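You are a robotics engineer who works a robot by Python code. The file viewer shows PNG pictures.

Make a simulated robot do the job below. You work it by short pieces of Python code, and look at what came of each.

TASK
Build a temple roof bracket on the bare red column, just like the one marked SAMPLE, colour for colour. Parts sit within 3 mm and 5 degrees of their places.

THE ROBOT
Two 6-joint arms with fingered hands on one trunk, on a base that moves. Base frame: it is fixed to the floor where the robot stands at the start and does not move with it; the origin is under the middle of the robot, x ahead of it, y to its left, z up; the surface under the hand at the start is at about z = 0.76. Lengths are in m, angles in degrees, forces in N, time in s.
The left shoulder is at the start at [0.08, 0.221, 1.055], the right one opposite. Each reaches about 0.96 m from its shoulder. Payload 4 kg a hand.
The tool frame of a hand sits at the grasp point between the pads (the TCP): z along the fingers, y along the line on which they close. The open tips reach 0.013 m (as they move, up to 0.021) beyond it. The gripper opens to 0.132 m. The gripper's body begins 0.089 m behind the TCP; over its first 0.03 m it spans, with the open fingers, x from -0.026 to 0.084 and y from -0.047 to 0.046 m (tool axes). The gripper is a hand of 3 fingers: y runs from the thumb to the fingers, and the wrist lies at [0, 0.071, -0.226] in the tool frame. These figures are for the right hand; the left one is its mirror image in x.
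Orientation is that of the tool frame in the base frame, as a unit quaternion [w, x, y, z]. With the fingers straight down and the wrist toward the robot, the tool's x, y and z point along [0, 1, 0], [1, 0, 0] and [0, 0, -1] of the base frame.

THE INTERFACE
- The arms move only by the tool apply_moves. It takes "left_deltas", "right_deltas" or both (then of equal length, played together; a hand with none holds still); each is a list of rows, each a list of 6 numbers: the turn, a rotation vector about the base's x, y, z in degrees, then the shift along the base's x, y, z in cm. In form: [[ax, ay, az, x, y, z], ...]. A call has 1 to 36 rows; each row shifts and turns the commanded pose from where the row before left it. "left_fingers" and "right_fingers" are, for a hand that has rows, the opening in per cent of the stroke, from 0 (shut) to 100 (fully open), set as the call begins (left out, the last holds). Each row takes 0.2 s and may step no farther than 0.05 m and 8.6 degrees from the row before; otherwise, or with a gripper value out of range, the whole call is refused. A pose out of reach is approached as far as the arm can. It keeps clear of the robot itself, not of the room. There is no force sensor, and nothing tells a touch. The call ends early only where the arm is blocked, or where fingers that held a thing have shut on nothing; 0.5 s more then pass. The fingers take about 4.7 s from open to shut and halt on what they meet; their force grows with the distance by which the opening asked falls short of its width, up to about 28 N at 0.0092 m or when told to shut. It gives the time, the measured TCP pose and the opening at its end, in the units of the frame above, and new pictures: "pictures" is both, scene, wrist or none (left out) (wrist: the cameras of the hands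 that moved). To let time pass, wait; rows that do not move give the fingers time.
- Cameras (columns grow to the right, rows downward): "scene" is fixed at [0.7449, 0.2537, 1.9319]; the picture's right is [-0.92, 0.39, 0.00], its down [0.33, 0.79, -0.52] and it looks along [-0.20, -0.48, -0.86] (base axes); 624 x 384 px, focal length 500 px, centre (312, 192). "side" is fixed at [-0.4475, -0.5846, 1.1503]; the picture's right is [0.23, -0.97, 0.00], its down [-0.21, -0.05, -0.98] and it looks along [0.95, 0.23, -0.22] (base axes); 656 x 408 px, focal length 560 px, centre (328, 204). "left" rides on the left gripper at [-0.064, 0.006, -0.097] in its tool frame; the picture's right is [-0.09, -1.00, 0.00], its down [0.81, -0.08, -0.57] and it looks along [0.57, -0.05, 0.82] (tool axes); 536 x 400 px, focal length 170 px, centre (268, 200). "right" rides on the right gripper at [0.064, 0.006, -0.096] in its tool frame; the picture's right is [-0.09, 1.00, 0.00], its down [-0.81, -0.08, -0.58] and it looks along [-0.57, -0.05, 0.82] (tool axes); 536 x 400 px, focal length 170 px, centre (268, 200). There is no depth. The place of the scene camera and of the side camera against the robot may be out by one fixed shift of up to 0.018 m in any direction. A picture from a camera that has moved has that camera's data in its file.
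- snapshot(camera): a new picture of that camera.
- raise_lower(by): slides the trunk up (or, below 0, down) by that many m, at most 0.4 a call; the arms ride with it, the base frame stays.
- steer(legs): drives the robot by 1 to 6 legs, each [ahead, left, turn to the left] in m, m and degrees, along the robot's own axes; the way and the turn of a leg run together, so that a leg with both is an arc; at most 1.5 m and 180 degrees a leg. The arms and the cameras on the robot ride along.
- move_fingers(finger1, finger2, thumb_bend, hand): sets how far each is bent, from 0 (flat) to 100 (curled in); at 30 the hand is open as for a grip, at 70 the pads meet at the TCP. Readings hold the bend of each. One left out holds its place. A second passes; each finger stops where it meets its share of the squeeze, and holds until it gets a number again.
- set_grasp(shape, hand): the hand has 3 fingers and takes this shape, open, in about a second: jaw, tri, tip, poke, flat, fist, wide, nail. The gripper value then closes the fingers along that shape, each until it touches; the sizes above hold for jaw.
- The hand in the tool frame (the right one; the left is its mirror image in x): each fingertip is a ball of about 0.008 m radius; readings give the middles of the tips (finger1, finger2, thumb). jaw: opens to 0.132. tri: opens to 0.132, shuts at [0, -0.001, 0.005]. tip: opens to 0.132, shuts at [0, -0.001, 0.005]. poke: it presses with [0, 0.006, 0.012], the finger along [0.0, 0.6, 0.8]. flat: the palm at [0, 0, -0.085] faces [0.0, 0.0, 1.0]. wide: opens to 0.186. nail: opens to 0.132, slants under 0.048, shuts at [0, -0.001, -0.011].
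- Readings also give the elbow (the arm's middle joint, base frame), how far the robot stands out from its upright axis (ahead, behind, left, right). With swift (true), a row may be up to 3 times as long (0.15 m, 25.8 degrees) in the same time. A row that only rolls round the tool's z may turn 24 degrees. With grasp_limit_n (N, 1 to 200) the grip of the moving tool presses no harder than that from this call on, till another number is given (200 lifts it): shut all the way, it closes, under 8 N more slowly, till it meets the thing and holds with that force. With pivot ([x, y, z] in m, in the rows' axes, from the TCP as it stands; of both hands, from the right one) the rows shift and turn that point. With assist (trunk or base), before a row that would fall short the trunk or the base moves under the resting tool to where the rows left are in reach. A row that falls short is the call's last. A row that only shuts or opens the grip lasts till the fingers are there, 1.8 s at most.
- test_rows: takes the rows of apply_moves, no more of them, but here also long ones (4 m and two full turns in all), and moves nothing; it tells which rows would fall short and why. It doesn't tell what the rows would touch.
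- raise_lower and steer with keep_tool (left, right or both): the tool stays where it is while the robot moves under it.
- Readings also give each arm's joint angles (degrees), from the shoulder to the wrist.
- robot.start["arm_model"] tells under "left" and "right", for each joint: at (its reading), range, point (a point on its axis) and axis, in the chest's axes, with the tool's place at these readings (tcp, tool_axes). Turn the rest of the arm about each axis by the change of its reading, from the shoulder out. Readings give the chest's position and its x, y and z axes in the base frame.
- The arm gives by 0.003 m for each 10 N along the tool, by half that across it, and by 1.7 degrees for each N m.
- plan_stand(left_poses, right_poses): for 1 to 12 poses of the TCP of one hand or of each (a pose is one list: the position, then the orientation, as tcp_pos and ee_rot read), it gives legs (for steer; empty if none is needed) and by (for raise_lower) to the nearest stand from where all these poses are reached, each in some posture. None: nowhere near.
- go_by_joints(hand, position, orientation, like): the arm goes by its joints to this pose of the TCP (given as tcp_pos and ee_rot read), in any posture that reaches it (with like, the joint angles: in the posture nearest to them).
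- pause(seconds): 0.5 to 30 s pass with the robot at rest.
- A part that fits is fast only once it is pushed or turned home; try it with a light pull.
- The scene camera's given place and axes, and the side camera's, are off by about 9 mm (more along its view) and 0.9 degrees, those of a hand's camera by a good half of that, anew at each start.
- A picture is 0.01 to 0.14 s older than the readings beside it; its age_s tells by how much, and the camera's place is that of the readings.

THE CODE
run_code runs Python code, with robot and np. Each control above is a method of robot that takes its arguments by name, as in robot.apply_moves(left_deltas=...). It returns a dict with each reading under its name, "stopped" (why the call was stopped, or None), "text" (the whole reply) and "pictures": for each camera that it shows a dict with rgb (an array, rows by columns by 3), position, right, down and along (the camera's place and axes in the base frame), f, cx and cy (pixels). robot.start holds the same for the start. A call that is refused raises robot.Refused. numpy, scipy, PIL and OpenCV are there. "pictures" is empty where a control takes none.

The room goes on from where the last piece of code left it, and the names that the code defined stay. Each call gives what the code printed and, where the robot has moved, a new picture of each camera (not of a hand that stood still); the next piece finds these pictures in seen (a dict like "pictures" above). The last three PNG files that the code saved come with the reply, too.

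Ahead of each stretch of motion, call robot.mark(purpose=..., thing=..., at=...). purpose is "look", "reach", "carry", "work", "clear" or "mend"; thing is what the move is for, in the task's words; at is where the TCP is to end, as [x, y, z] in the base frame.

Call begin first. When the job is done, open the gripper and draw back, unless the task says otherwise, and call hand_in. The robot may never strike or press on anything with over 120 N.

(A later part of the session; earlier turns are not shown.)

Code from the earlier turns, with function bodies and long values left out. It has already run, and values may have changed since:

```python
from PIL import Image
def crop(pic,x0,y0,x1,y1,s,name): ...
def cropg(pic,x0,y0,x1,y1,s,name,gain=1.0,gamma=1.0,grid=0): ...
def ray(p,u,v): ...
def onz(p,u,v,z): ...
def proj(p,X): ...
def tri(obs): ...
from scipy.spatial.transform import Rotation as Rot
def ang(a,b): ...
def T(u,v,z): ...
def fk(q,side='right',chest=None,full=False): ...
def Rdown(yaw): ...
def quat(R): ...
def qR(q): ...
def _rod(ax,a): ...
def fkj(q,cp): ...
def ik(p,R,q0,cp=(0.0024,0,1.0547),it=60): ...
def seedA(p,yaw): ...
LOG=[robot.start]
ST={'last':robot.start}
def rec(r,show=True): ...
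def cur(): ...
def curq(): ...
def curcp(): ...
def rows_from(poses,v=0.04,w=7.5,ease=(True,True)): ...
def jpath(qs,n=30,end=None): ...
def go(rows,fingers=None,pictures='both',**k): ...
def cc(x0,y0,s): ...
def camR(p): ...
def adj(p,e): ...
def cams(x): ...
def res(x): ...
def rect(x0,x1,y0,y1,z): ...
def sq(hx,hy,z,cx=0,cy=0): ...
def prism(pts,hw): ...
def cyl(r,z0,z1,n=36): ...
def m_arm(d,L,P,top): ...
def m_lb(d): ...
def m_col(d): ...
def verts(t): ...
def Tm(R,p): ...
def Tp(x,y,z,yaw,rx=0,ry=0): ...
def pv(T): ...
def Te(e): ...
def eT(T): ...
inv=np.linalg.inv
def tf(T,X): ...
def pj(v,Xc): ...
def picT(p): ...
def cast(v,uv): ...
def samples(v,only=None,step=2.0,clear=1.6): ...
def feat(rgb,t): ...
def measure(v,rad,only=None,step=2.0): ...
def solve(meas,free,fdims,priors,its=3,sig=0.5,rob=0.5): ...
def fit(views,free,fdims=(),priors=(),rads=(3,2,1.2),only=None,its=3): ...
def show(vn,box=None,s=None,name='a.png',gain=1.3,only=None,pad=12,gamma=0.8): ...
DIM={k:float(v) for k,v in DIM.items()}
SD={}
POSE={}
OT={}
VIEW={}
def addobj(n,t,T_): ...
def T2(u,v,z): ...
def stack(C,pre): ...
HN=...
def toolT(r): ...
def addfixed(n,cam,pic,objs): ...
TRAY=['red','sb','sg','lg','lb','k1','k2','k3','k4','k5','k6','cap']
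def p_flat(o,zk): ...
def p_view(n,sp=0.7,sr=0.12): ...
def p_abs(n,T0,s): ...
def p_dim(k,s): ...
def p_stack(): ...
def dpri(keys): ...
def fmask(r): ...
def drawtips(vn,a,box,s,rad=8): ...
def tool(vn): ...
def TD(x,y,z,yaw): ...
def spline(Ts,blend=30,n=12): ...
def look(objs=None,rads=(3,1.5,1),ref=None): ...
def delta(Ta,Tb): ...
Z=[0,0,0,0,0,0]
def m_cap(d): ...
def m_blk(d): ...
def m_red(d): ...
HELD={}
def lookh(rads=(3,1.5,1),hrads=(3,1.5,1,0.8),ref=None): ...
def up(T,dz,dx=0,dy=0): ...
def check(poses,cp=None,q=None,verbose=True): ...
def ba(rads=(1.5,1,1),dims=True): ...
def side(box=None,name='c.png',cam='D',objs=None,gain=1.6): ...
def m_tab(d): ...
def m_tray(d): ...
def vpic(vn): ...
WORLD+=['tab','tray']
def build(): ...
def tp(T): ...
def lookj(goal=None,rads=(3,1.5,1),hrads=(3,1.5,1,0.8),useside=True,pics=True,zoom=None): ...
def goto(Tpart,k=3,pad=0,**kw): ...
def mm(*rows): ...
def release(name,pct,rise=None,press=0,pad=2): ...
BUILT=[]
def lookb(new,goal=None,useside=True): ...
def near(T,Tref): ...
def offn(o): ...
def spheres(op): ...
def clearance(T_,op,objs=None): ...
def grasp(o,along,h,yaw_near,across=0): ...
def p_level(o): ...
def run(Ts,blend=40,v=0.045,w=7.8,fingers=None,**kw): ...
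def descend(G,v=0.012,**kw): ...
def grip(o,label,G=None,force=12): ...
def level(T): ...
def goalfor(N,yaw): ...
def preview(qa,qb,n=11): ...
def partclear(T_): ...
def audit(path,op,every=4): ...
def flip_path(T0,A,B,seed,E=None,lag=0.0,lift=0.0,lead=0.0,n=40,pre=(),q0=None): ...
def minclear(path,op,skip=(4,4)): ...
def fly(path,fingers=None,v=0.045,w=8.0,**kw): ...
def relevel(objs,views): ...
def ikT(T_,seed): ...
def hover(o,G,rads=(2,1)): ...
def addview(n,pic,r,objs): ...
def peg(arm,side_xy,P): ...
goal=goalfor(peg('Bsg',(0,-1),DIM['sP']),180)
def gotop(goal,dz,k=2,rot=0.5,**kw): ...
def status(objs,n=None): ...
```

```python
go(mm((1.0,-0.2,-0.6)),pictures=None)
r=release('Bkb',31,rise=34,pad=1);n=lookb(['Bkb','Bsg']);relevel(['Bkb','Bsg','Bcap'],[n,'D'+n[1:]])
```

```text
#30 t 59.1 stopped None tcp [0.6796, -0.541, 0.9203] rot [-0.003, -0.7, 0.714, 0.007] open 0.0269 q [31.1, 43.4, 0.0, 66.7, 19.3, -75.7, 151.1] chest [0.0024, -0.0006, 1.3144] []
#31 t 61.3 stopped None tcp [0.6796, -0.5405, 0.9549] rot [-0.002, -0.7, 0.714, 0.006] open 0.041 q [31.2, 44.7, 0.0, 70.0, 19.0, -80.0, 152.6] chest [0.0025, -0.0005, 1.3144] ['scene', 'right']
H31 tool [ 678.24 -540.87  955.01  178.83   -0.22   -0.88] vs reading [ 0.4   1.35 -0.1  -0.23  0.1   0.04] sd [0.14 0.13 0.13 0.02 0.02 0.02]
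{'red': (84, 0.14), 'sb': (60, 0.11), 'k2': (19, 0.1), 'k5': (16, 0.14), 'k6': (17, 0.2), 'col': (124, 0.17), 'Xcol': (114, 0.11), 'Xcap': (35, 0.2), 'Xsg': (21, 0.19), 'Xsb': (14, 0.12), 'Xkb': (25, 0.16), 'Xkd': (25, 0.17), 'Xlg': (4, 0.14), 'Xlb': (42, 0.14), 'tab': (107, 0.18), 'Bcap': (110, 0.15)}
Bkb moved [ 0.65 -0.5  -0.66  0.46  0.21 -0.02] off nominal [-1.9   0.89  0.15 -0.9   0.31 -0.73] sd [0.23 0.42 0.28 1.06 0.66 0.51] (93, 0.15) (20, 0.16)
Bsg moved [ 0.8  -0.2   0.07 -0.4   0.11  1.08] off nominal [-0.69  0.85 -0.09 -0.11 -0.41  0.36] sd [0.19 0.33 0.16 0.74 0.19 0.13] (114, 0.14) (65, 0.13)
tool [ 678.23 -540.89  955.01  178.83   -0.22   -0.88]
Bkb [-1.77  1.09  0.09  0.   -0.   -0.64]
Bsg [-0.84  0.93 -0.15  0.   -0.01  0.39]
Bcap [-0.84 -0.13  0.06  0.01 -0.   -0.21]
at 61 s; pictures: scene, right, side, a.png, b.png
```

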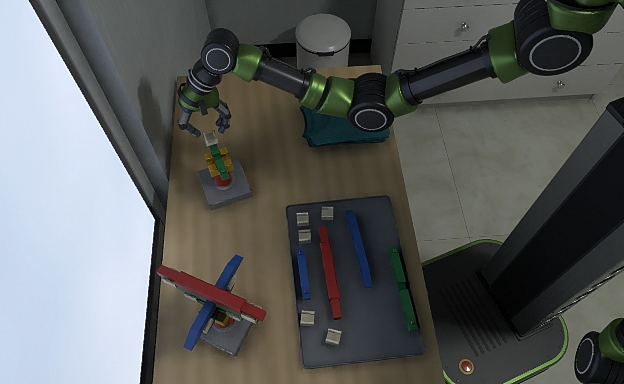

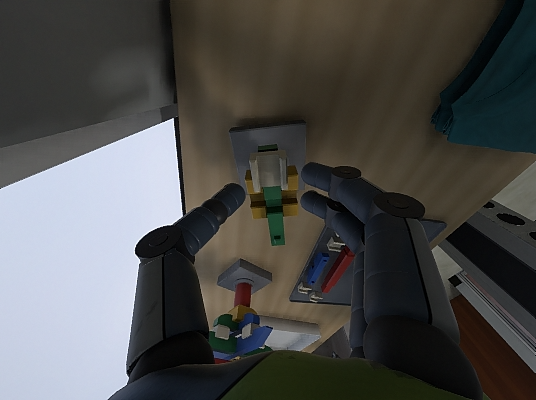

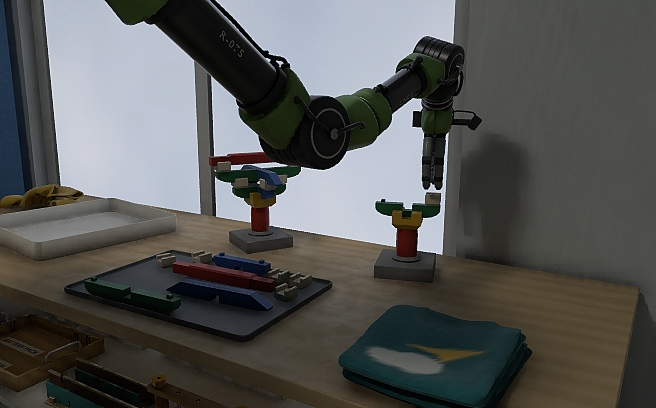

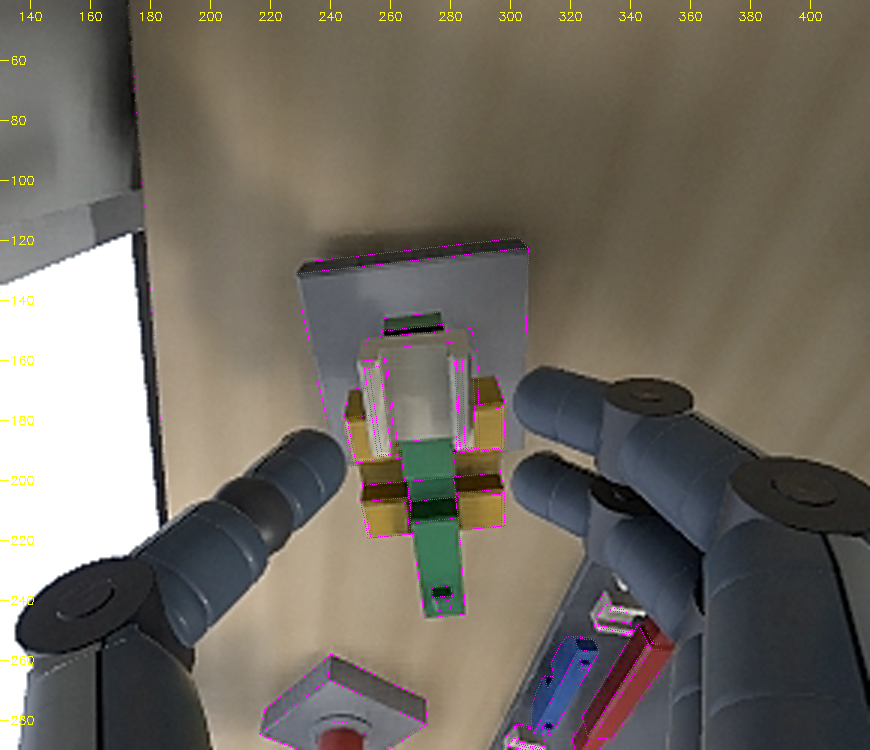

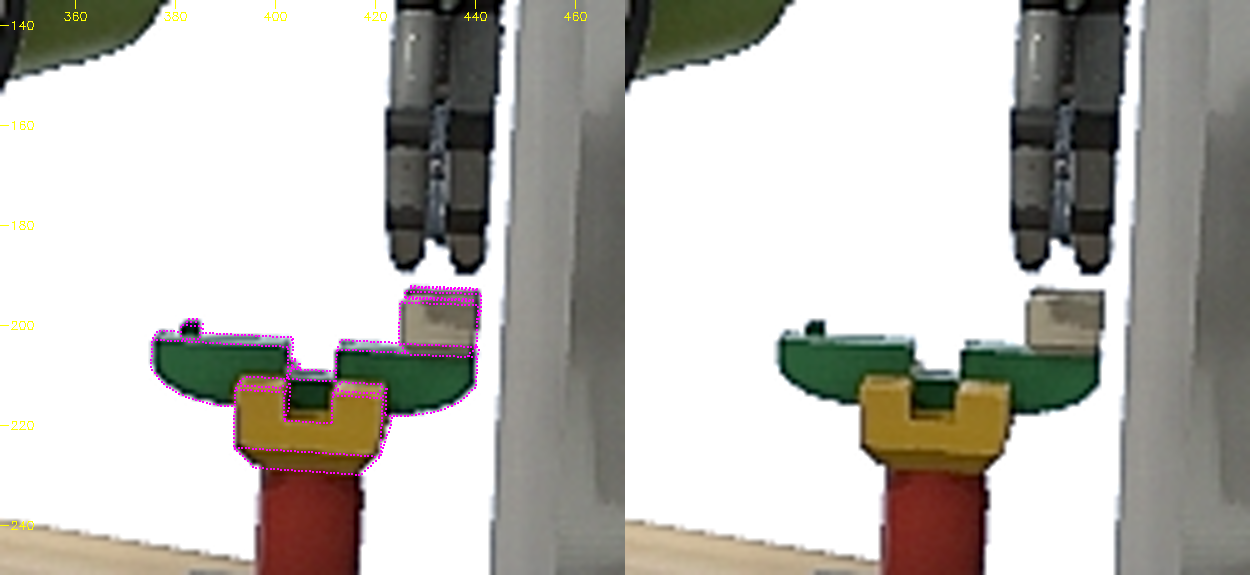

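```python
HC=HN@POSE['HE']
def ontool(u,v,x):
    d=HC[:3,:3]@[(u-268)/170,(v-200)/170,1];return HC[:3,3]+d*(x-HC[0,3])/d[0]
box=(130,150,410,280);a=cropg(VIEW['H31'],*box,4,None,1.8,0.7,10);a=drawtips('H31',a,box,4);Image.fromarray(a).save('a.png')
print(ST['last']['right_fingertips'])
print('finger joint',ontool(345.5,172,20),'knuckle',ontool(398,201,22),'thumb knuckle',ontool(158,239,11))
def Dtool(k,n,u,v,x=0):
    Tt=inv(tool(n))@POSE['D'];vv=VIEW[k];d=Tt[:3,:3]@[(u-vv['cx'])/vv['f'],(v-vv['cy'])/vv['f'],1];return Tt[:3,3]+d*(x-Tt[0,3])/d[0]
print([Dtool('D13','H13',345+u/5,135+v/5,8).round(1) for u,v in [(440,340),(455,291),(483,209)]])
print([Dtool('D9','H9',345+u/5,135+v/5,8).round(1) for u,v in [(401,377),(420,331),(460,255)]])
cropg(VIEW['D9'],370,170,450,225,13,'b.png',2.2,0.7,10);
print(eT(inv(POSE['k1'])@POSE['k2']))
```

```text
[[0.0122, 0.0285, 0.0054], [-0.0111, 0.0279, 0.0057], [0.0, -0.0289, 0.0042]]
finger joint [ 20.      42.2218 -12.9283] knuckle [ 22.      50.5595 -45.2404] thumb knuckle [ 11.     -53.5541 -46.4637]
[array([  8. , -46.5,   2.5]), array([  8. , -51.3, -17.7]), array([  8. , -60.4, -51.1])]
[array([  8. , -35.7,   2. ]), array([  8. , -42.4, -17.2]), array([  8. , -56.7, -48.6])]
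[-2.3734 49.2403 -0.0271  0.0003  0.0011  0.1355]
at 61 s; pictures: a.png, b.png
```

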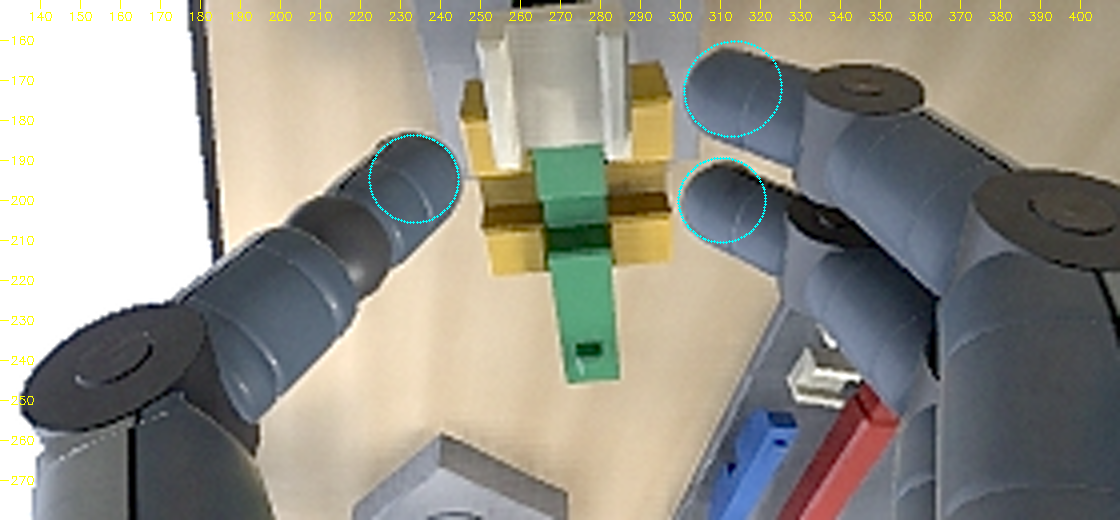

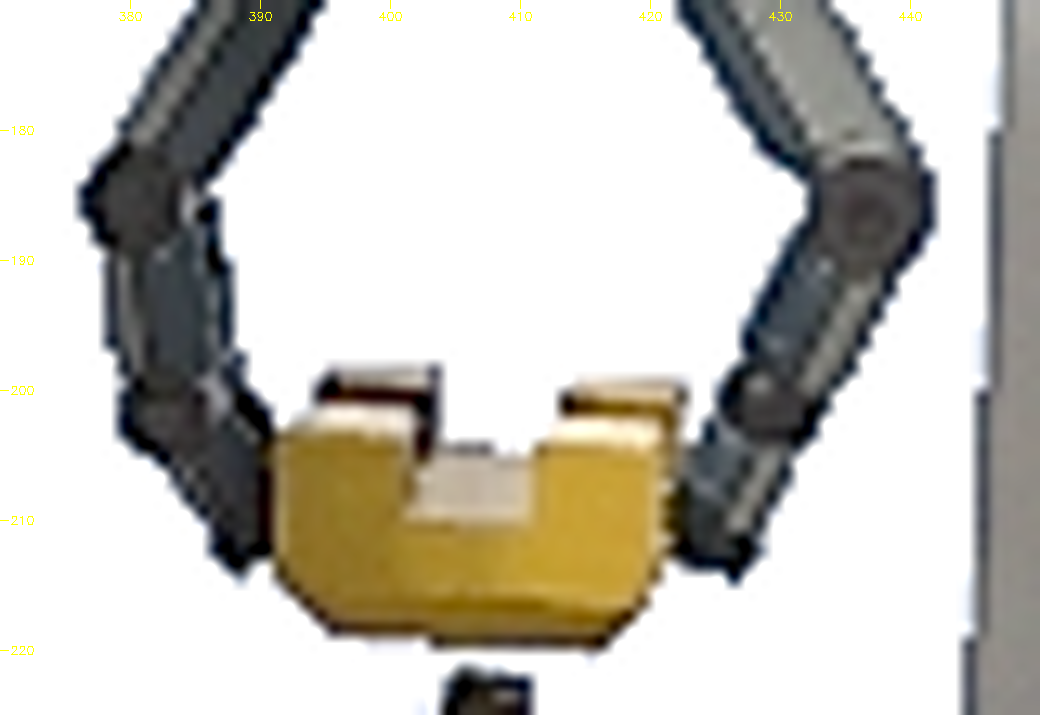

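```python
def spheres(op):
    y=op/2+8.5;S_=[]
    for x,s,z,nm in ((12,1,5,'f1'),(-12,1,5,'f2'),(0,-1,4,'th')):
        a=np.radians(46-0.22*op if s>0 else 35-0.28*op);tip=np.array([x,s*y-(s<0)*.6,z]);j=tip+23*np.array([0,s*np.sin(a),-np.cos(a)]);kn=np.array([x,s*(43+0.21*op+(s<0)*2),-47]);bs=np.array([x,s*30,-88])
        S_+=[(nm,tip+(j-tip)*t,7.8 if s>0 else 8.4) for t in np.linspace(0,1,9)]+[(nm,j+(kn-j)*t,9.5+2.5*t) for t in np.linspace(0,1,6)]+[(nm,kn+(bs-kn)*t,12) for t in np.linspace(0,1,5)]
    S_+=[('palm',np.array([0,y_,-115]),30) for y_ in (-18,18)]+[('cam',np.array([70,0,-105]),22),('cam',np.array([50,-20,-130]),22),('wrist',np.array([0,71,-226]),65),('wrist',np.array([0,25,-170]),42)]
    return S_
G=grasp('k1',0,16.5,-110)@Tp(0,1.9,0,0);print(clearance(G,32))
robot.mark(purpose='reach',thing='cream bearing block',at=list(G[:3,3]/1000))
T0=tool(ST['view']);W=[T0,up(T0,14,-55,35)@Tp(0,0,0,-12),up(G,75),up(G,21)]
b=minclear(spline(W,40),36,(0,0));assert b[0][1][0]>4
r=run(W,blend=40,fingers=24.5);G=hover('k1',G)
```

```text
{'k2': (-1.0, 'th'), 'k1': (-0.3, 'th'), 'tray': (8.9, 'f1'), 'tab': (12.7, 'f2'), 'red': (30.6, 'th')}
[('k2', (9.5, 'th')), ('k1', (10.3, 'th')), ('Bkb', (16.1, 'th')), ('tray', (27.8, 'f1')), ('tab', (33.7, 'f2'))] []
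bad 0 of 56 min [  20.   12.   69.   19. -112.  102.] max [ 32.  45. 102.  44. -80. 153.] end [  20.   12.   97.   42. -105.  102.]
13 every row is in reach
#32 t 64.3 stopped None tcp [0.529, -0.3088, 0.8081] rot [-0.001, 0.986, -0.165, -0.003] open 0.0317 q [20.2, 12.5, 0.0, 97.0, 42.0, -105.7, 102.2] chest [0.0031, -0.0003, 1.3146] ['scene', 'right']
H32 tool [ 528.95 -309.57  808.57 -109.06   -0.45    0.04] vs reading [ 0.2   0.75 -0.47 -0.02 -0.09  0.06] sd [0.06 0.07 0.08 0.02 0.02 0.01]
{'red': (247, 0.34), 'sb': (318, 0.11), 'lg': (31, 0.11), 'lb': (153, 0.13), 'k1': (121, 0.11), 'k2': (119, 0.09), 'k3': (82, 0.2), 'k5': (32, 0.24), 'k6': (83, 0.17), 'tab': (115, 0.18)}
part update [ 0.05  0.07  0.03  0.    0.   -0.11]
tool in grasp frame [  0.67  -1.11 -22.43   0.04  -0.45  -0.4 ] [[0.0117, 0.0243, 0.0053], [-0.0119, 0.0238, 0.0052], [-0.0006, -0.0255, 0.0042]]
at 64 s; pictures: scene, right, side, a.png
```

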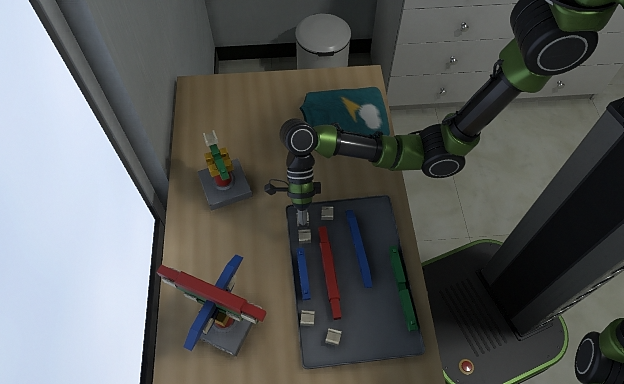

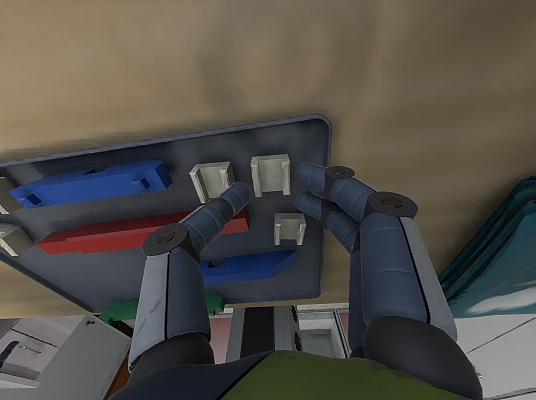

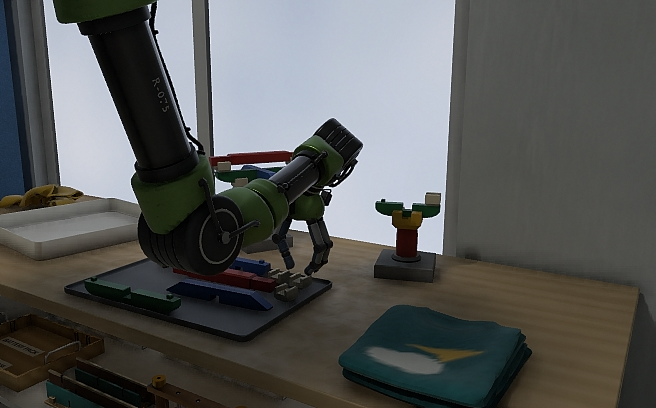

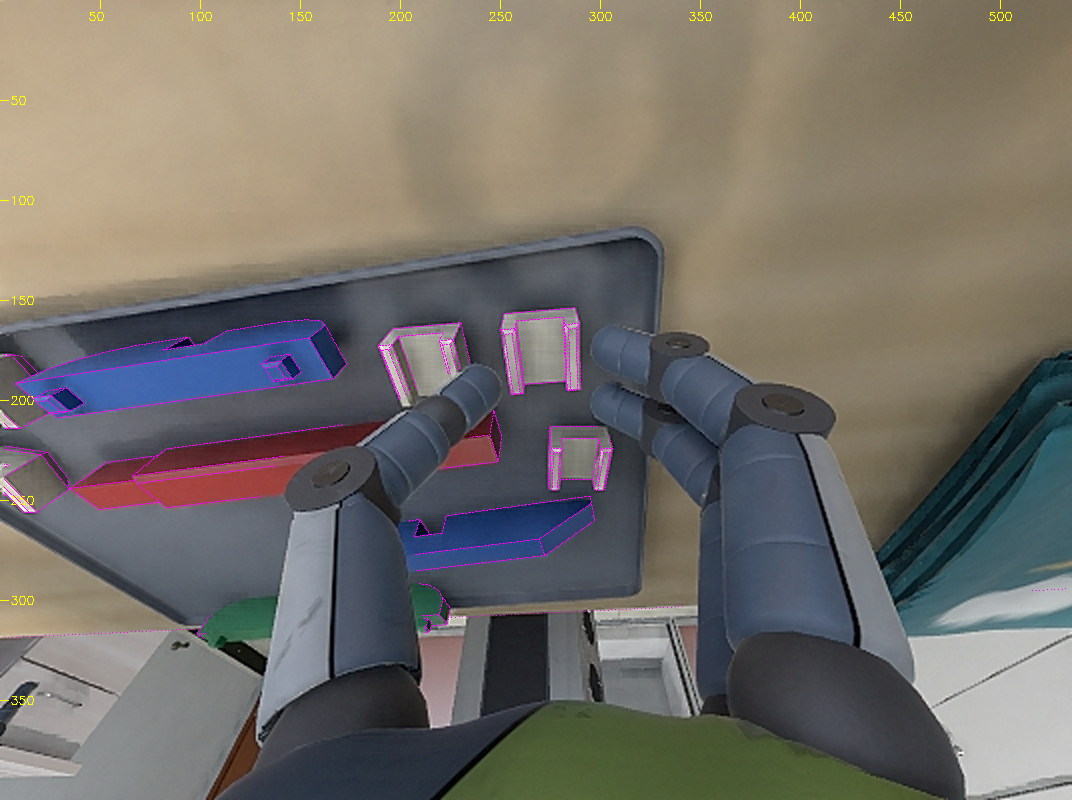

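```python
def keepR(T_):
    T_=T_.copy();T_[:3,:3]=tool(ST['view'])[:3,:3];return T_
r=descend(G@Tp(0,-0.8,-9,0),v=0.009);n=look();e=eT(inv(G)@tool(n));print(e)
assert np.abs(e[:2]).max()<2.5
r=descend(keepR(G@Tp(0,0.2,0,0)),v=0.006);n=look();e=eT(inv(G)@tool(n));print(e)
assert np.abs(e[:3]).max()<1.8
n=grip('k1','cream bearing block',force=10)
```

```text
#33 t 65.2 stopped None tcp [0.5276, -0.3102, 0.7943] rot [0.0, 0.985, -0.171, 0.001] open 0.0317 q [20.3, 11.6, 0.0, 95.9, 41.4, -103.6, 100.8] chest [0.0029, -0.0002, 1.3146] ['scene', 'right']
H33 tool [ 527.55 -310.2   794.42 -109.62    0.02   -0.04] vs reading [-0.05  0.02 -0.12 -0.06 -0.09 -0.08] sd [0.06 0.06 0.07 0.02 0.02 0.01]
{'red': (272, 0.31), 'sb': (315, 0.13), 'lg': (37, 0.18), 'lb': (145, 0.11), 'k1': (138, 0.14), 'k2': (114, 0.09), 'k3': (102, 0.18), 'k6': (34, 0.18), 'tab': (108, 0.23)}
[-0.4397 -0.0436 -8.2882 -0.0435  0.0263  0.1532]
#34 t 66.1 stopped None tcp [0.5272, -0.3115, 0.7864] rot [0.0, 0.985, -0.171, 0.001] open 0.0317 q [20.4, 11.4, 0.0, 94.5, 41.2, -102.5, 99.6] chest [0.0031, -0.0002, 1.3146] ['scene', 'right']
H34 tool [ 527.69 -311.06  784.8  -109.61   -0.01   -0.05] vs reading [ 0.31 -0.58  1.6  -0.07 -0.12 -0.08] sd [0.07 0.06 0.07 0.02 0.02 0.01]
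{'red': (290, 0.31), 'sb': (290, 0.15), 'lg': (36, 0.16), 'lb': (143, 0.12), 'k1': (135, 0.29), 'k2': (95, 0.25), 'k3': (111, 0.21), 'k6': (16, 0.31), 'tab': (99, 0.15)}
[-0.0168  0.7161  1.3332 -0.0484 -0.0097  0.1496]
#35 t 67.2 stopped None tcp [0.5271, -0.3115, 0.7864] rot [0.0, 0.985, -0.171, 0.001] open 0.0272 q [20.4, 11.3, 0.0, 94.5, 41.2, -102.5, 99.6] chest [0.003, -0.0002, 1.3146] ['scene', 'right']
[[0.0116, 0.0203, 0.0054], [-0.0119, 0.0227, 0.0047], [-0.0005, -0.0212, 0.0028]]
H35 tool [ 527.5  -311.23  784.82 -109.64    0.02   -0.05] vs reading [ 0.28 -0.39  1.58 -0.07 -0.1  -0.05] sd [0.08 0.06 0.08 0.02 0.02 0.01]
{'red': (298, 0.26), 'sb': (292, 0.21), 'lg': (38, 0.17), 'lb': (137, 0.12), 'k2': (102, 0.17), 'k3': (112, 0.17), 'k6': (15, 0.31), 'tab': (103, 0.17)}
moved [-0.61  1.76  0.06  3.45  0.16 -0.99] sd [0.33 0.47 0.49 1.27 0.57 0.5 ] {('H35', 'k1@35'): (99, 0.19)} tcp in part [ 0.5 -3.4 20.1]
at 67 s; pictures: scene, right, side, a.png
```

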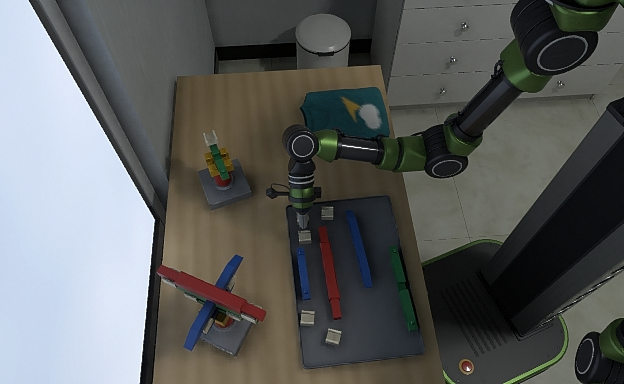

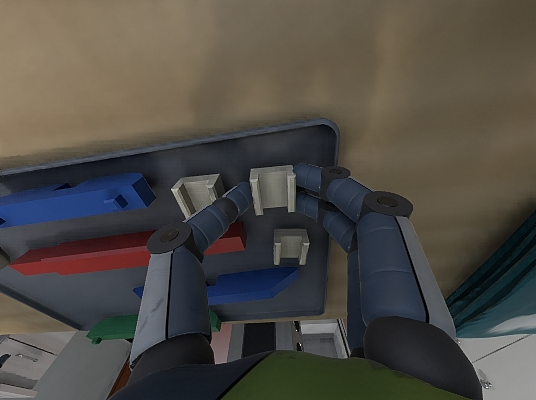

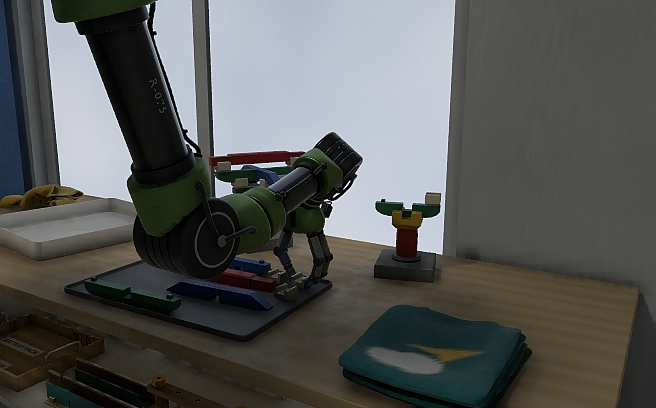

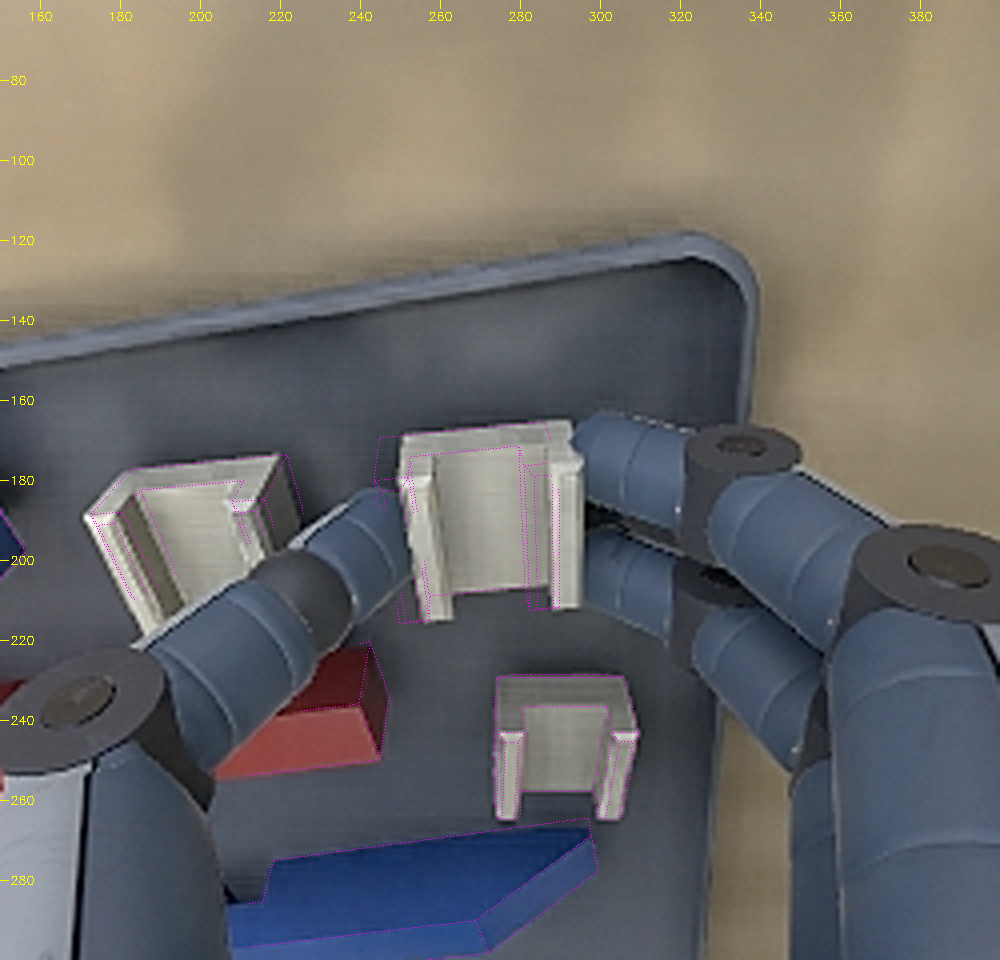

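```python
def score(n,o):
    v=VIEW[n];M=measure(v,1.0,[o]);N=len(samples(v,[o])[0]);r=((M[:,4:6]-M[:,11:13])*M[:,6:8]).sum(1)
    return float((M[:,13]*np.exp(-0.5*(r/0.35)**2)).sum()/max(N,1))
def multifit(n,o,starts=None):
    P0=POSE[o].copy();res=[]
    for e in starts or [(0,0,0,0),(1.5,0,0,0),(-1.5,0,0,0),(0,1.5,0,0),(0,-1.5,0,0),(0,0,0,3),(0,0,0,-3)]:
        POSE[o]=P0@Tp(*e);st=fit([n],[o],[],[p_abs(o,POSE[o],[3,3,3,4,4,4])],only=[o],rads=(3,2,1.2,0.8,0.8),its=2);res.append((score(n,o),POSE[o].copy(),st))
    print('scores',[round(r[0],2) for r in res]);b=max(res,key=lambda r:r[0]);POSE[o]=b[1];return b[2]
def regrip(n,o,oo):
    c=tf(inv(POSE[o]),tool(n)[:3,3]);POSE[oo]=POSE[o]@Tp(0,c[1],0.5,0);st=multifit(n,oo);HELD['T']=inv(tool(n))@POSE[oo]
    print('moved',eT(inv(POSE[o])@POSE[oo]).round(2),'sd',SD[oo].round(2),st,'tcp in part',tf(inv(POSE[oo]),tool(n)[:3,3]).round(1));show(n,(150,60,400,300),4,name='a.png')
def grip(o,label,G=None,force=12):
    r=go([delta(tool(ST['view']),G),Z] if G is not None else [Z,Z],fingers=0,grasp_limit_n=force);print(r['right_fingertips'])
    WORLD.remove(o);i=len(LOG)-1;oo='%s@%d'%(o,i);addobj(oo,OT[o],POSE[o].copy())
    n=look(WORLD+[oo],ref=WORLD);HELD.update(name=o,type=OT[o],obj=oo,label=label);regrip(n,o,oo);return n
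def retray(views):
    objs=[o for o in TRAY if o in WORLD];P0={o:POSE[o].copy() for o in objs}
    st=fit(views,objs+[v for v in views if v[0]=='H'],[],[p_view(v) for v in views if v[0]=='H']+[p_flat(o,'ztray') for o in objs]+[p_abs(o,P0[o],[1,1,1,1,1,1.5]) for o in objs],only=WORLD,rads=(2.5,1.5,1))
    for o in objs: print(o,eT(inv(P0[o])@POSE[o]).round(2)[[0,1,5]])
regrip('H35','k1','k1@35')
retray(['H22','H23','H32','H33','H31'])
```

```text
scores [0.78, 0.78, 0.78, 0.67, 0.78, 0.78, 0.78]
moved [-0.53 -3.06  0.12  1.5   0.2  -0.15] sd [0.24 0.29 0.31 0.78 0.47 0.32] {('H35', 'k1@35'): (119, 0.13)} tcp in part [ 0.3  0.7 19.8]
red [-0.47  1.04  0.13]
sb [-0.39  0.54  0.03]
lg [-0.6   1.39 -0.08]
lb [-0.57  1.1   0.03]
k2 [-0.37 -0.62 -0.01]
k3 [-0.53 -0.98  0.02]
k5 [-0.28 -0.69 -0.25]
k6 [ 0.03 -1.14 -0.19]
at 67 s; pictures: a.png
```

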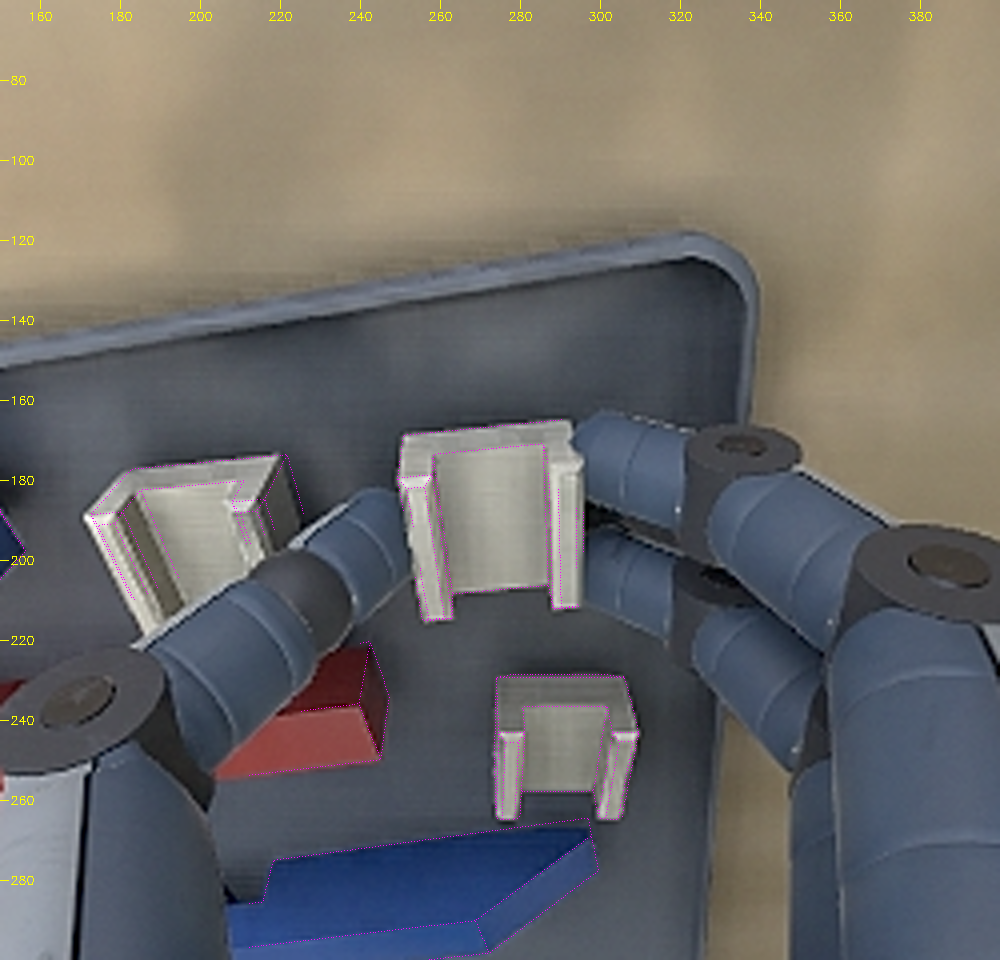

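```python
goal=goalfor(peg('Bsg',(0,1),DIM['sP']),180);G=goal@inv(HELD['T']);print(tp(G))
robot.mark(purpose='carry',thing='cream bearing block',at=list(G[:3,3]/1000))
T0=tool(ST['view']);W=[T0,up(T0,55),up(G,55,-20,10),up(G,16)]
b=minclear(spline(W,35),28,(11,6));assert b[0][1][0]>8
r=run(W,blend=35);n=lookj(goal,useside=False)
```

```text
[ 680.69 -442.32  924.74  179.71    0.22   -1.55]
[('k2', (16.2, 'th')), ('Bsg', (19.8, 'part')), ('tray', (33.9, 'f1')), ('k3', (36.0, 'f2')), ('red', (38.3, 'th'))] []
bad 0 of 56 min [  20.   11.   80.   13. -109.  100.] max [ 23.  38. 101.  43. -82. 162.] end [ 22.  38.  80.  13. -82. 160.]
14 every row is in reach
#36 t 70.6 stopped None tcp [0.681, -0.4427, 0.9438] rot [-0.012, -0.706, 0.708, 0.008] open 0.0272 q [22.5, 37.8, 0.0, 80.9, 13.5, -82.5, 160.3] chest [0.0036, -0.0005, 1.3146] ['scene', 'right']
H36 tool [ 681.17 -442.83  944.25  179.73    0.33   -1.66] vs reading [ 0.13 -0.16 -0.46 -0.04  0.01  0.1 ] sd [0.05 0.12 0.08 0.02 0.01 0.02]
{'red': (46, 0.21), 'sb': (44, 0.19), 'k5': (19, 0.28), 'k6': (21, 0.34), 'col': (130, 0.27), 'Xcol': (102, 0.1), 'Xcap': (33, 0.13), 'Xsg': (16, 0.19), 'Xsb': (16, 0.04), 'Xka': (7, 0.07), 'Xkb': (2, 0.11), 'Xkd': (29, 0.15), 'Xlg': (14, 0.24), 'Xlb': (62, 0.19), 'tab': (41, 0.1), 'Bcap': (251, 0.17), 'Bsg': (151, 0.16), 'Bkb': (99, 0.3), 'k1@36': (113, 0.12)}
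slip in hand [ 0.08  0.12  0.3   0.04  0.23 -0.19] sd [0.25 0.32 0.33 0.86 0.55 0.36] part [ 680.51 -442.63  924.8   -90.42   -0.08    0.11]
off goal (hand only) [ 0.62  0.56 19.81 -0.08  0.11 -0.17]
at 71 s; pictures: scene, right, side, a.png, b.png
```

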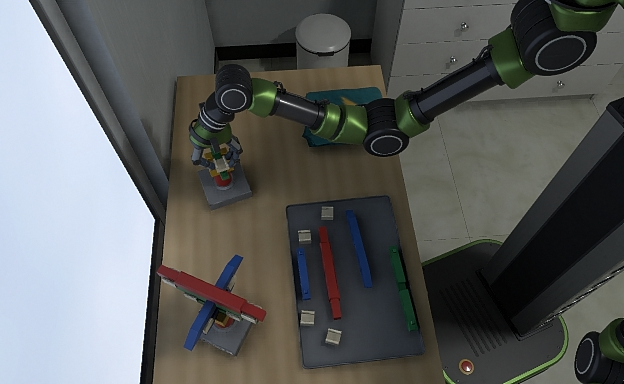

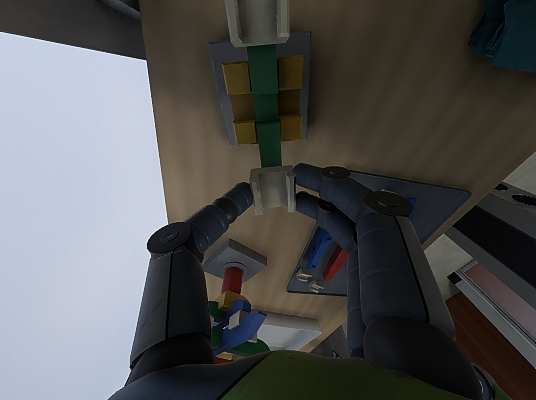

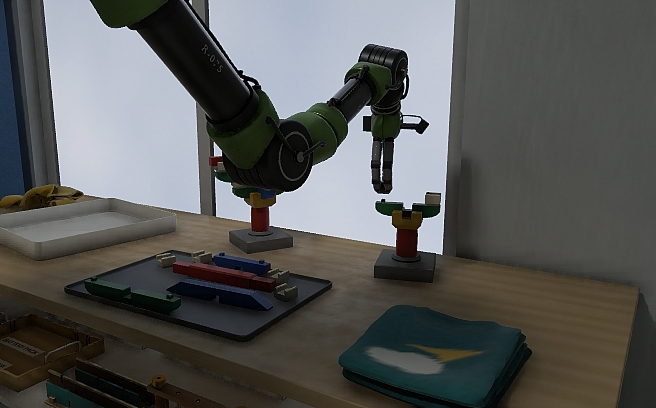

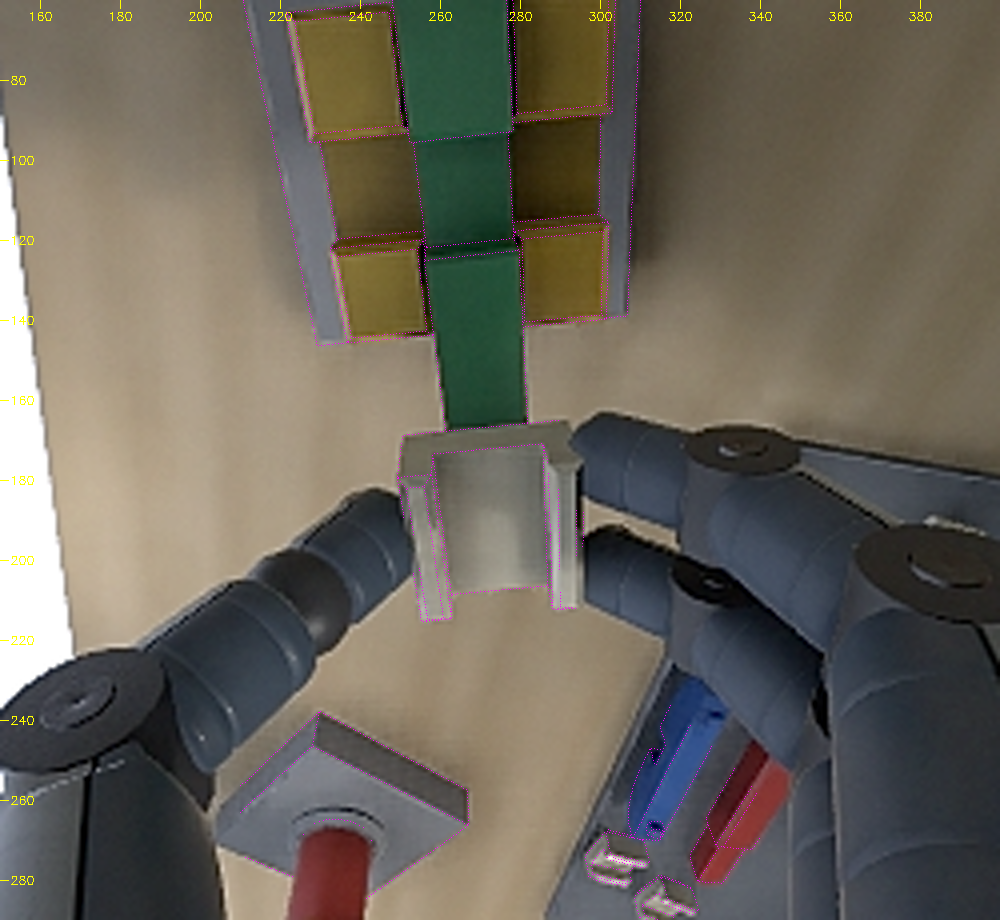

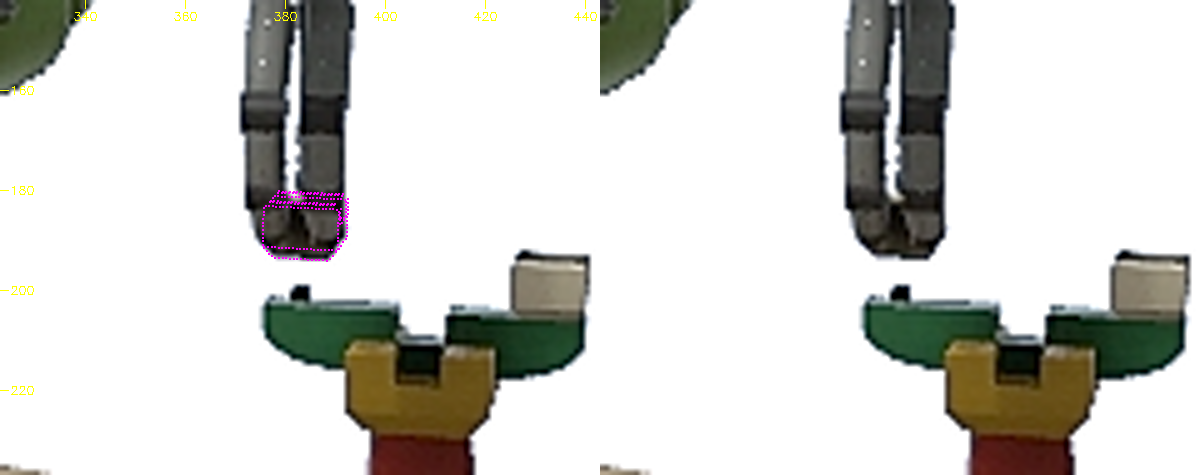

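```python
def NEAR(): return [o for o in WORLD if o not in TRAY]
def offw(T_,goal): return np.r_[T_[:3,3]-goal[:3,3],np.degrees(Rot.from_matrix(T_[:3,:3]@goal[:3,:3].T).as_rotvec())].round(2)
def rebuilt(views,objs=None,tilt=False,keep=True,sp=0.7):
    objs=list(objs or BUILT);hv=[v for v in views if v[0]=='H'];P0={o:POSE[o].copy() for o in objs+hv}
    for v in views:
        if v[0]!='H': VIEW[v]['skip']=[x for x in VIEW[v]['objs'] if x not in BUILT]
    pri=[p_view(v) for v in hv]+[p_abs(o,P0[o],[sp,sp,sp,1,2,1.5]) for o in objs]
    if not tilt:
        nom=stack(POSE['col'],'B');pri+=[p_level(o) for o in objs]+[([o],lambda o=o:np.array([(POSE[o][2,3]-nom[o][1][2,3])/0.15])) for o in objs]
    st=fit(views,objs+hv,[],pri,only=NEAR(),rads=(2,1.3,1))
    for o in objs: print('  ',o,'off nominal',offn(o),'change',offw(POSE[o],P0[o])[[0,1,2,5]],'sd',SD[o][[0,1,5]].round(2))
    if not keep: POSE.update(P0)
    elif HELD and ST['view'] in hv: POSE[HELD['obj']]=tool(ST['view'])@HELD['T']
def lookp(goal=None,useside=False,pics=True,upd=False,**kw):
    import io,contextlib
    with contextlib.redirect_stdout(io.StringIO()) as f:
        n=lookh(ref=NEAR())
    L=f.getvalue().split('\n');print(L[0]);print(L[2]);o=HELD['obj'];k='D'+n[1:]
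    addfixed(k,'D',robot.snapshot(camera='side')['pictures']['side'],VIEW[n]['objs'])
    if upd: rebuilt([n,k],**kw)
    VIEW[k]['skip']=[x for x in VIEW[k]['objs'] if x!=o]
    if goal is not None: print('part - goal (base axes)',offw(POSE[o],goal),'score',round(score(n,o),2))
    if useside:
        st=fit([n,k],[n,o],[],[p_view(n),p_abs(o,POSE[o],[10]*6)],rads=(1.5,1),only=NEAR()+[o]);HELD['T']=inv(tool(n))@POSE[o]
        if goal is not None: print('part - goal, with side ',offw(POSE[o],goal),st.get((k,o)))
    if pics:
        show(n,(130,0,420,320),3,name='a.png');box=(340,140,475,245)
        Image.fromarray(np.hstack([show(k,box,5,None,1.6),cropg(VIEW[k],*box,5,None,1.6,0.8)])).save('b.png')
    return n
rebuilt(['H31','D31','H36','D36'])
goal=goalfor(peg('Bsg',(0,1),DIM['sP']),180);print(offw(POSE[HELD['obj']],goal))
gotop(up(goal,0,0.4,-0.4),9,3,rot=0);n=lookp(goal)
```

```text
Bcap off nominal [-0.61 -0.15  0.08  0.01  0.   -0.26] change [ 0.22 -0.02  0.02 -0.05] sd [0.09 0.09 0.08]
   Bsg off nominal [-0.71  0.89 -0.1  -0.01 -0.01  0.39] change [ 0.14 -0.05  0.05 -0.  ] sd [0.11 0.09 0.08]
   Bkb off nominal [-1.33  1.08 -0.03  0.   -0.   -0.82] change [ 0.44 -0.02 -0.12 -0.18] sd [0.09 0.1  0.21]
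[ 0.6  -0.59 19.73  0.12  0.09 -0.17]
step [  0.    -0.     0.17  -0.2    0.19 -10.73]
#37 t 71.6 stopped None tcp [0.6822, -0.4421, 0.931] rot [-0.012, -0.706, 0.708, 0.008] open 0.0272 q [22.3, 37.0, 0.0, 80.1, 13.5, -80.9, 160.0] chest [0.0032, -0.0003, 1.3148] ['scene', 'right']
H37 tool [ 681.56 -441.68  931.19  179.78    0.35   -1.66] vs reading [-0.41  0.65 -0.17 -0.04  0.02  0.05] sd [0.05 0.1  0.06 0.02 0.02 0.02]
slip in hand [ 0.04 -0.09 -0.03 -0.19 -0.09  0.14] sd [0.24 0.32 0.33 0.86 0.53 0.36] part [ 680.81 -441.53  911.7   -90.23   -0.26    0.01]
part - goal (base axes) [0.72 0.52 6.67 0.01 0.26 0.02] score 0.7
at 72 s; pictures: scene, right, side, a.png, b.png
```

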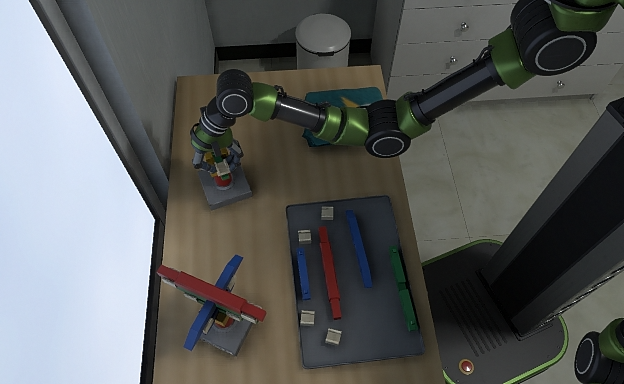

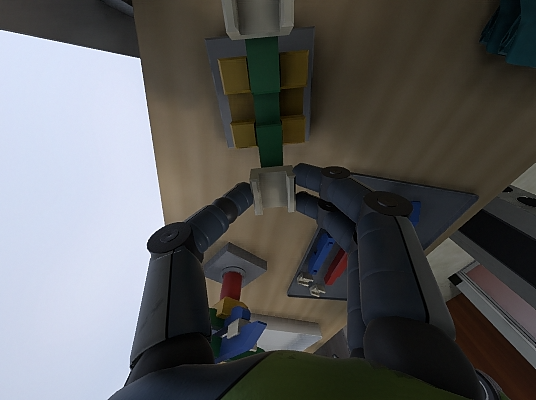

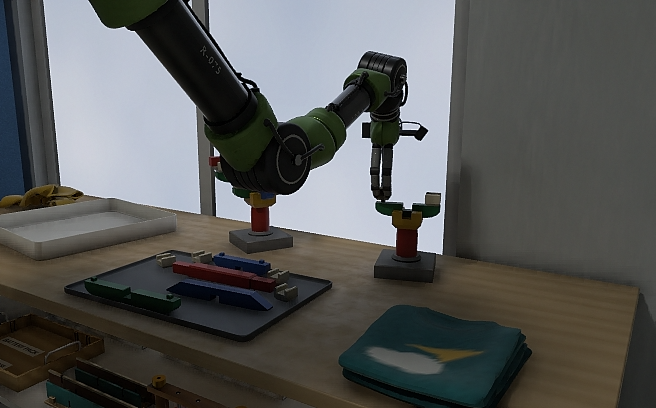

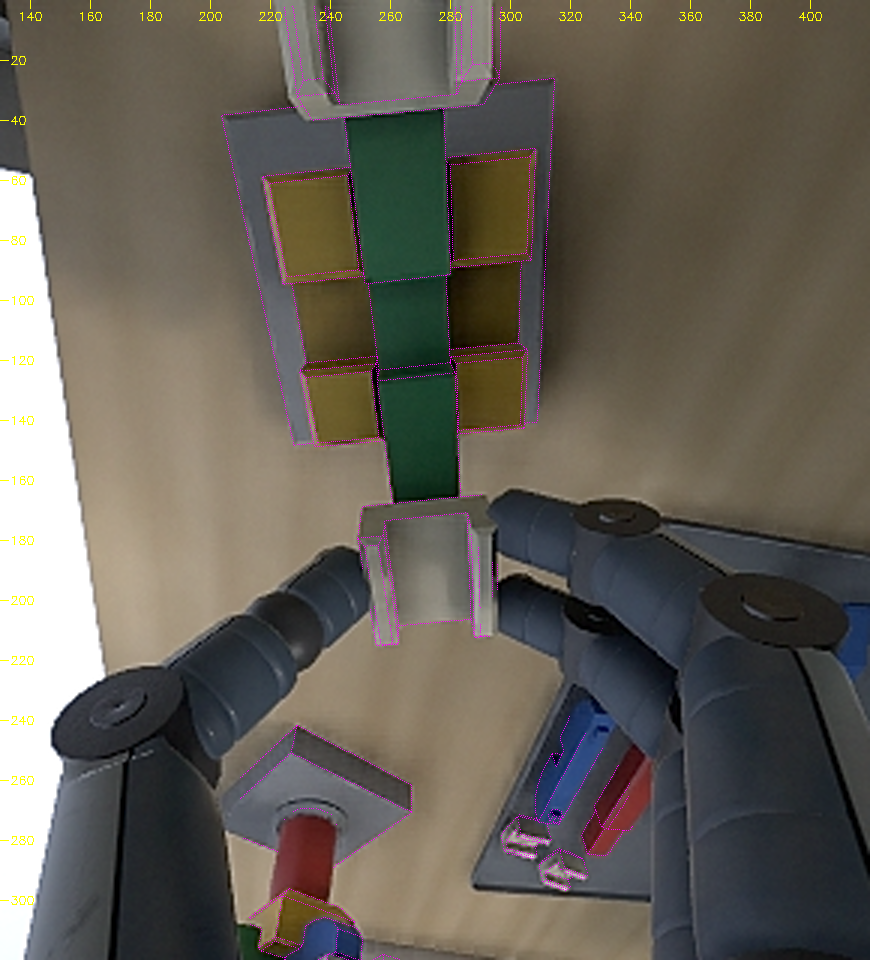

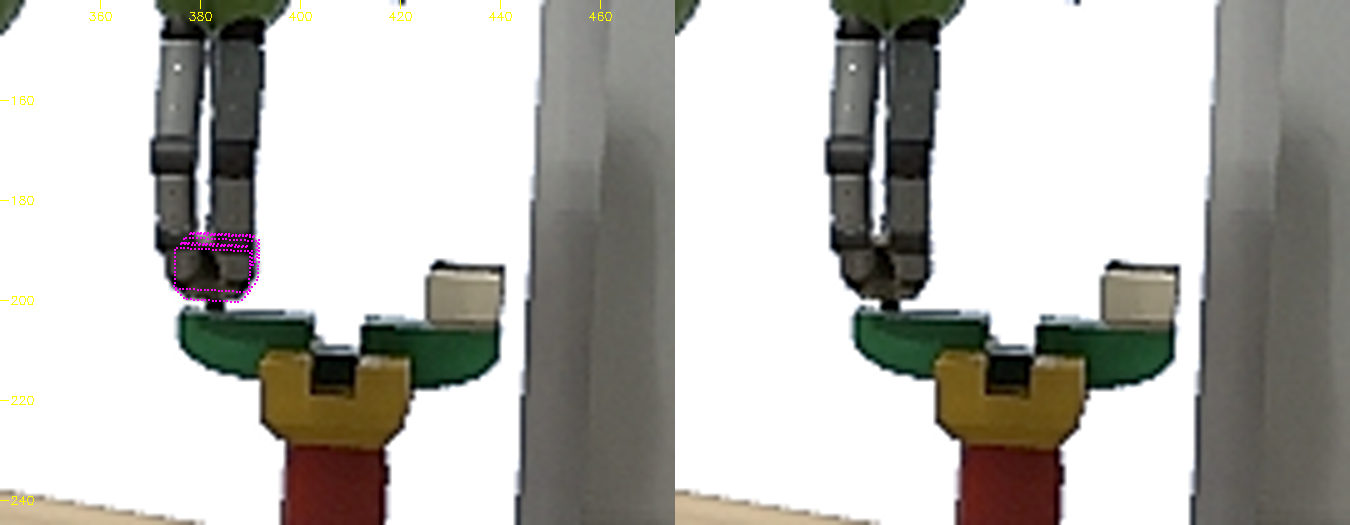

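```python
r=go(mm((-0.7,-1.2,-0.4),(0,-0.2,-1.5),(0,-0.3,-1.8),(0,-0.3,-1.7)));n=lookp(goal,upd=True)
```

```text
#38 t 72.7 stopped None tcp [0.6817, -0.4434, 0.925] rot [-0.012, -0.706, 0.708, 0.008] open 0.0272 q [22.5, 36.5, 0.0, 79.9, 13.7, -80.2, 159.7] chest [0.0032, -0.0002, 1.3148] ['scene', 'right']
H38 tool [ 679.85 -444.1   925.35  179.8     0.25   -1.59] vs reading [ 0.7   1.86 -0.29  0.03 -0.08  0.04] sd [0.05 0.12 0.07 0.02 0.02 0.02]
slip in hand [-0.13  0.04  0.02  0.02  0.17 -0.02] sd [0.24 0.32 0.32 0.84 0.51 0.36] part [ 679.16 -443.78  905.88  -90.24   -0.16    0.28]
   Bcap off nominal [-0.39  0.72  0.05  0.01 -0.01  0.06] change [ 0.23  0.87 -0.04  0.32] sd [0.09 0.12 0.1 ]
   Bsg off nominal [-0.49  0.84 -0.07  0.01 -0.01  0.89] change [ 0.22 -0.05  0.03  0.51] sd [0.16 0.09 0.1 ]
   Bkb off nominal [-0.66  1.69 -0.05  0.   -0.   -0.46] change [ 0.68  0.6  -0.02  0.36] sd [0.12 0.12 0.27]
part - goal (base axes) [-0.66 -1.16  0.67  0.27  0.22  0.05] score 0.72
at 73 s; pictures: scene, right, side, a.png, b.png
```

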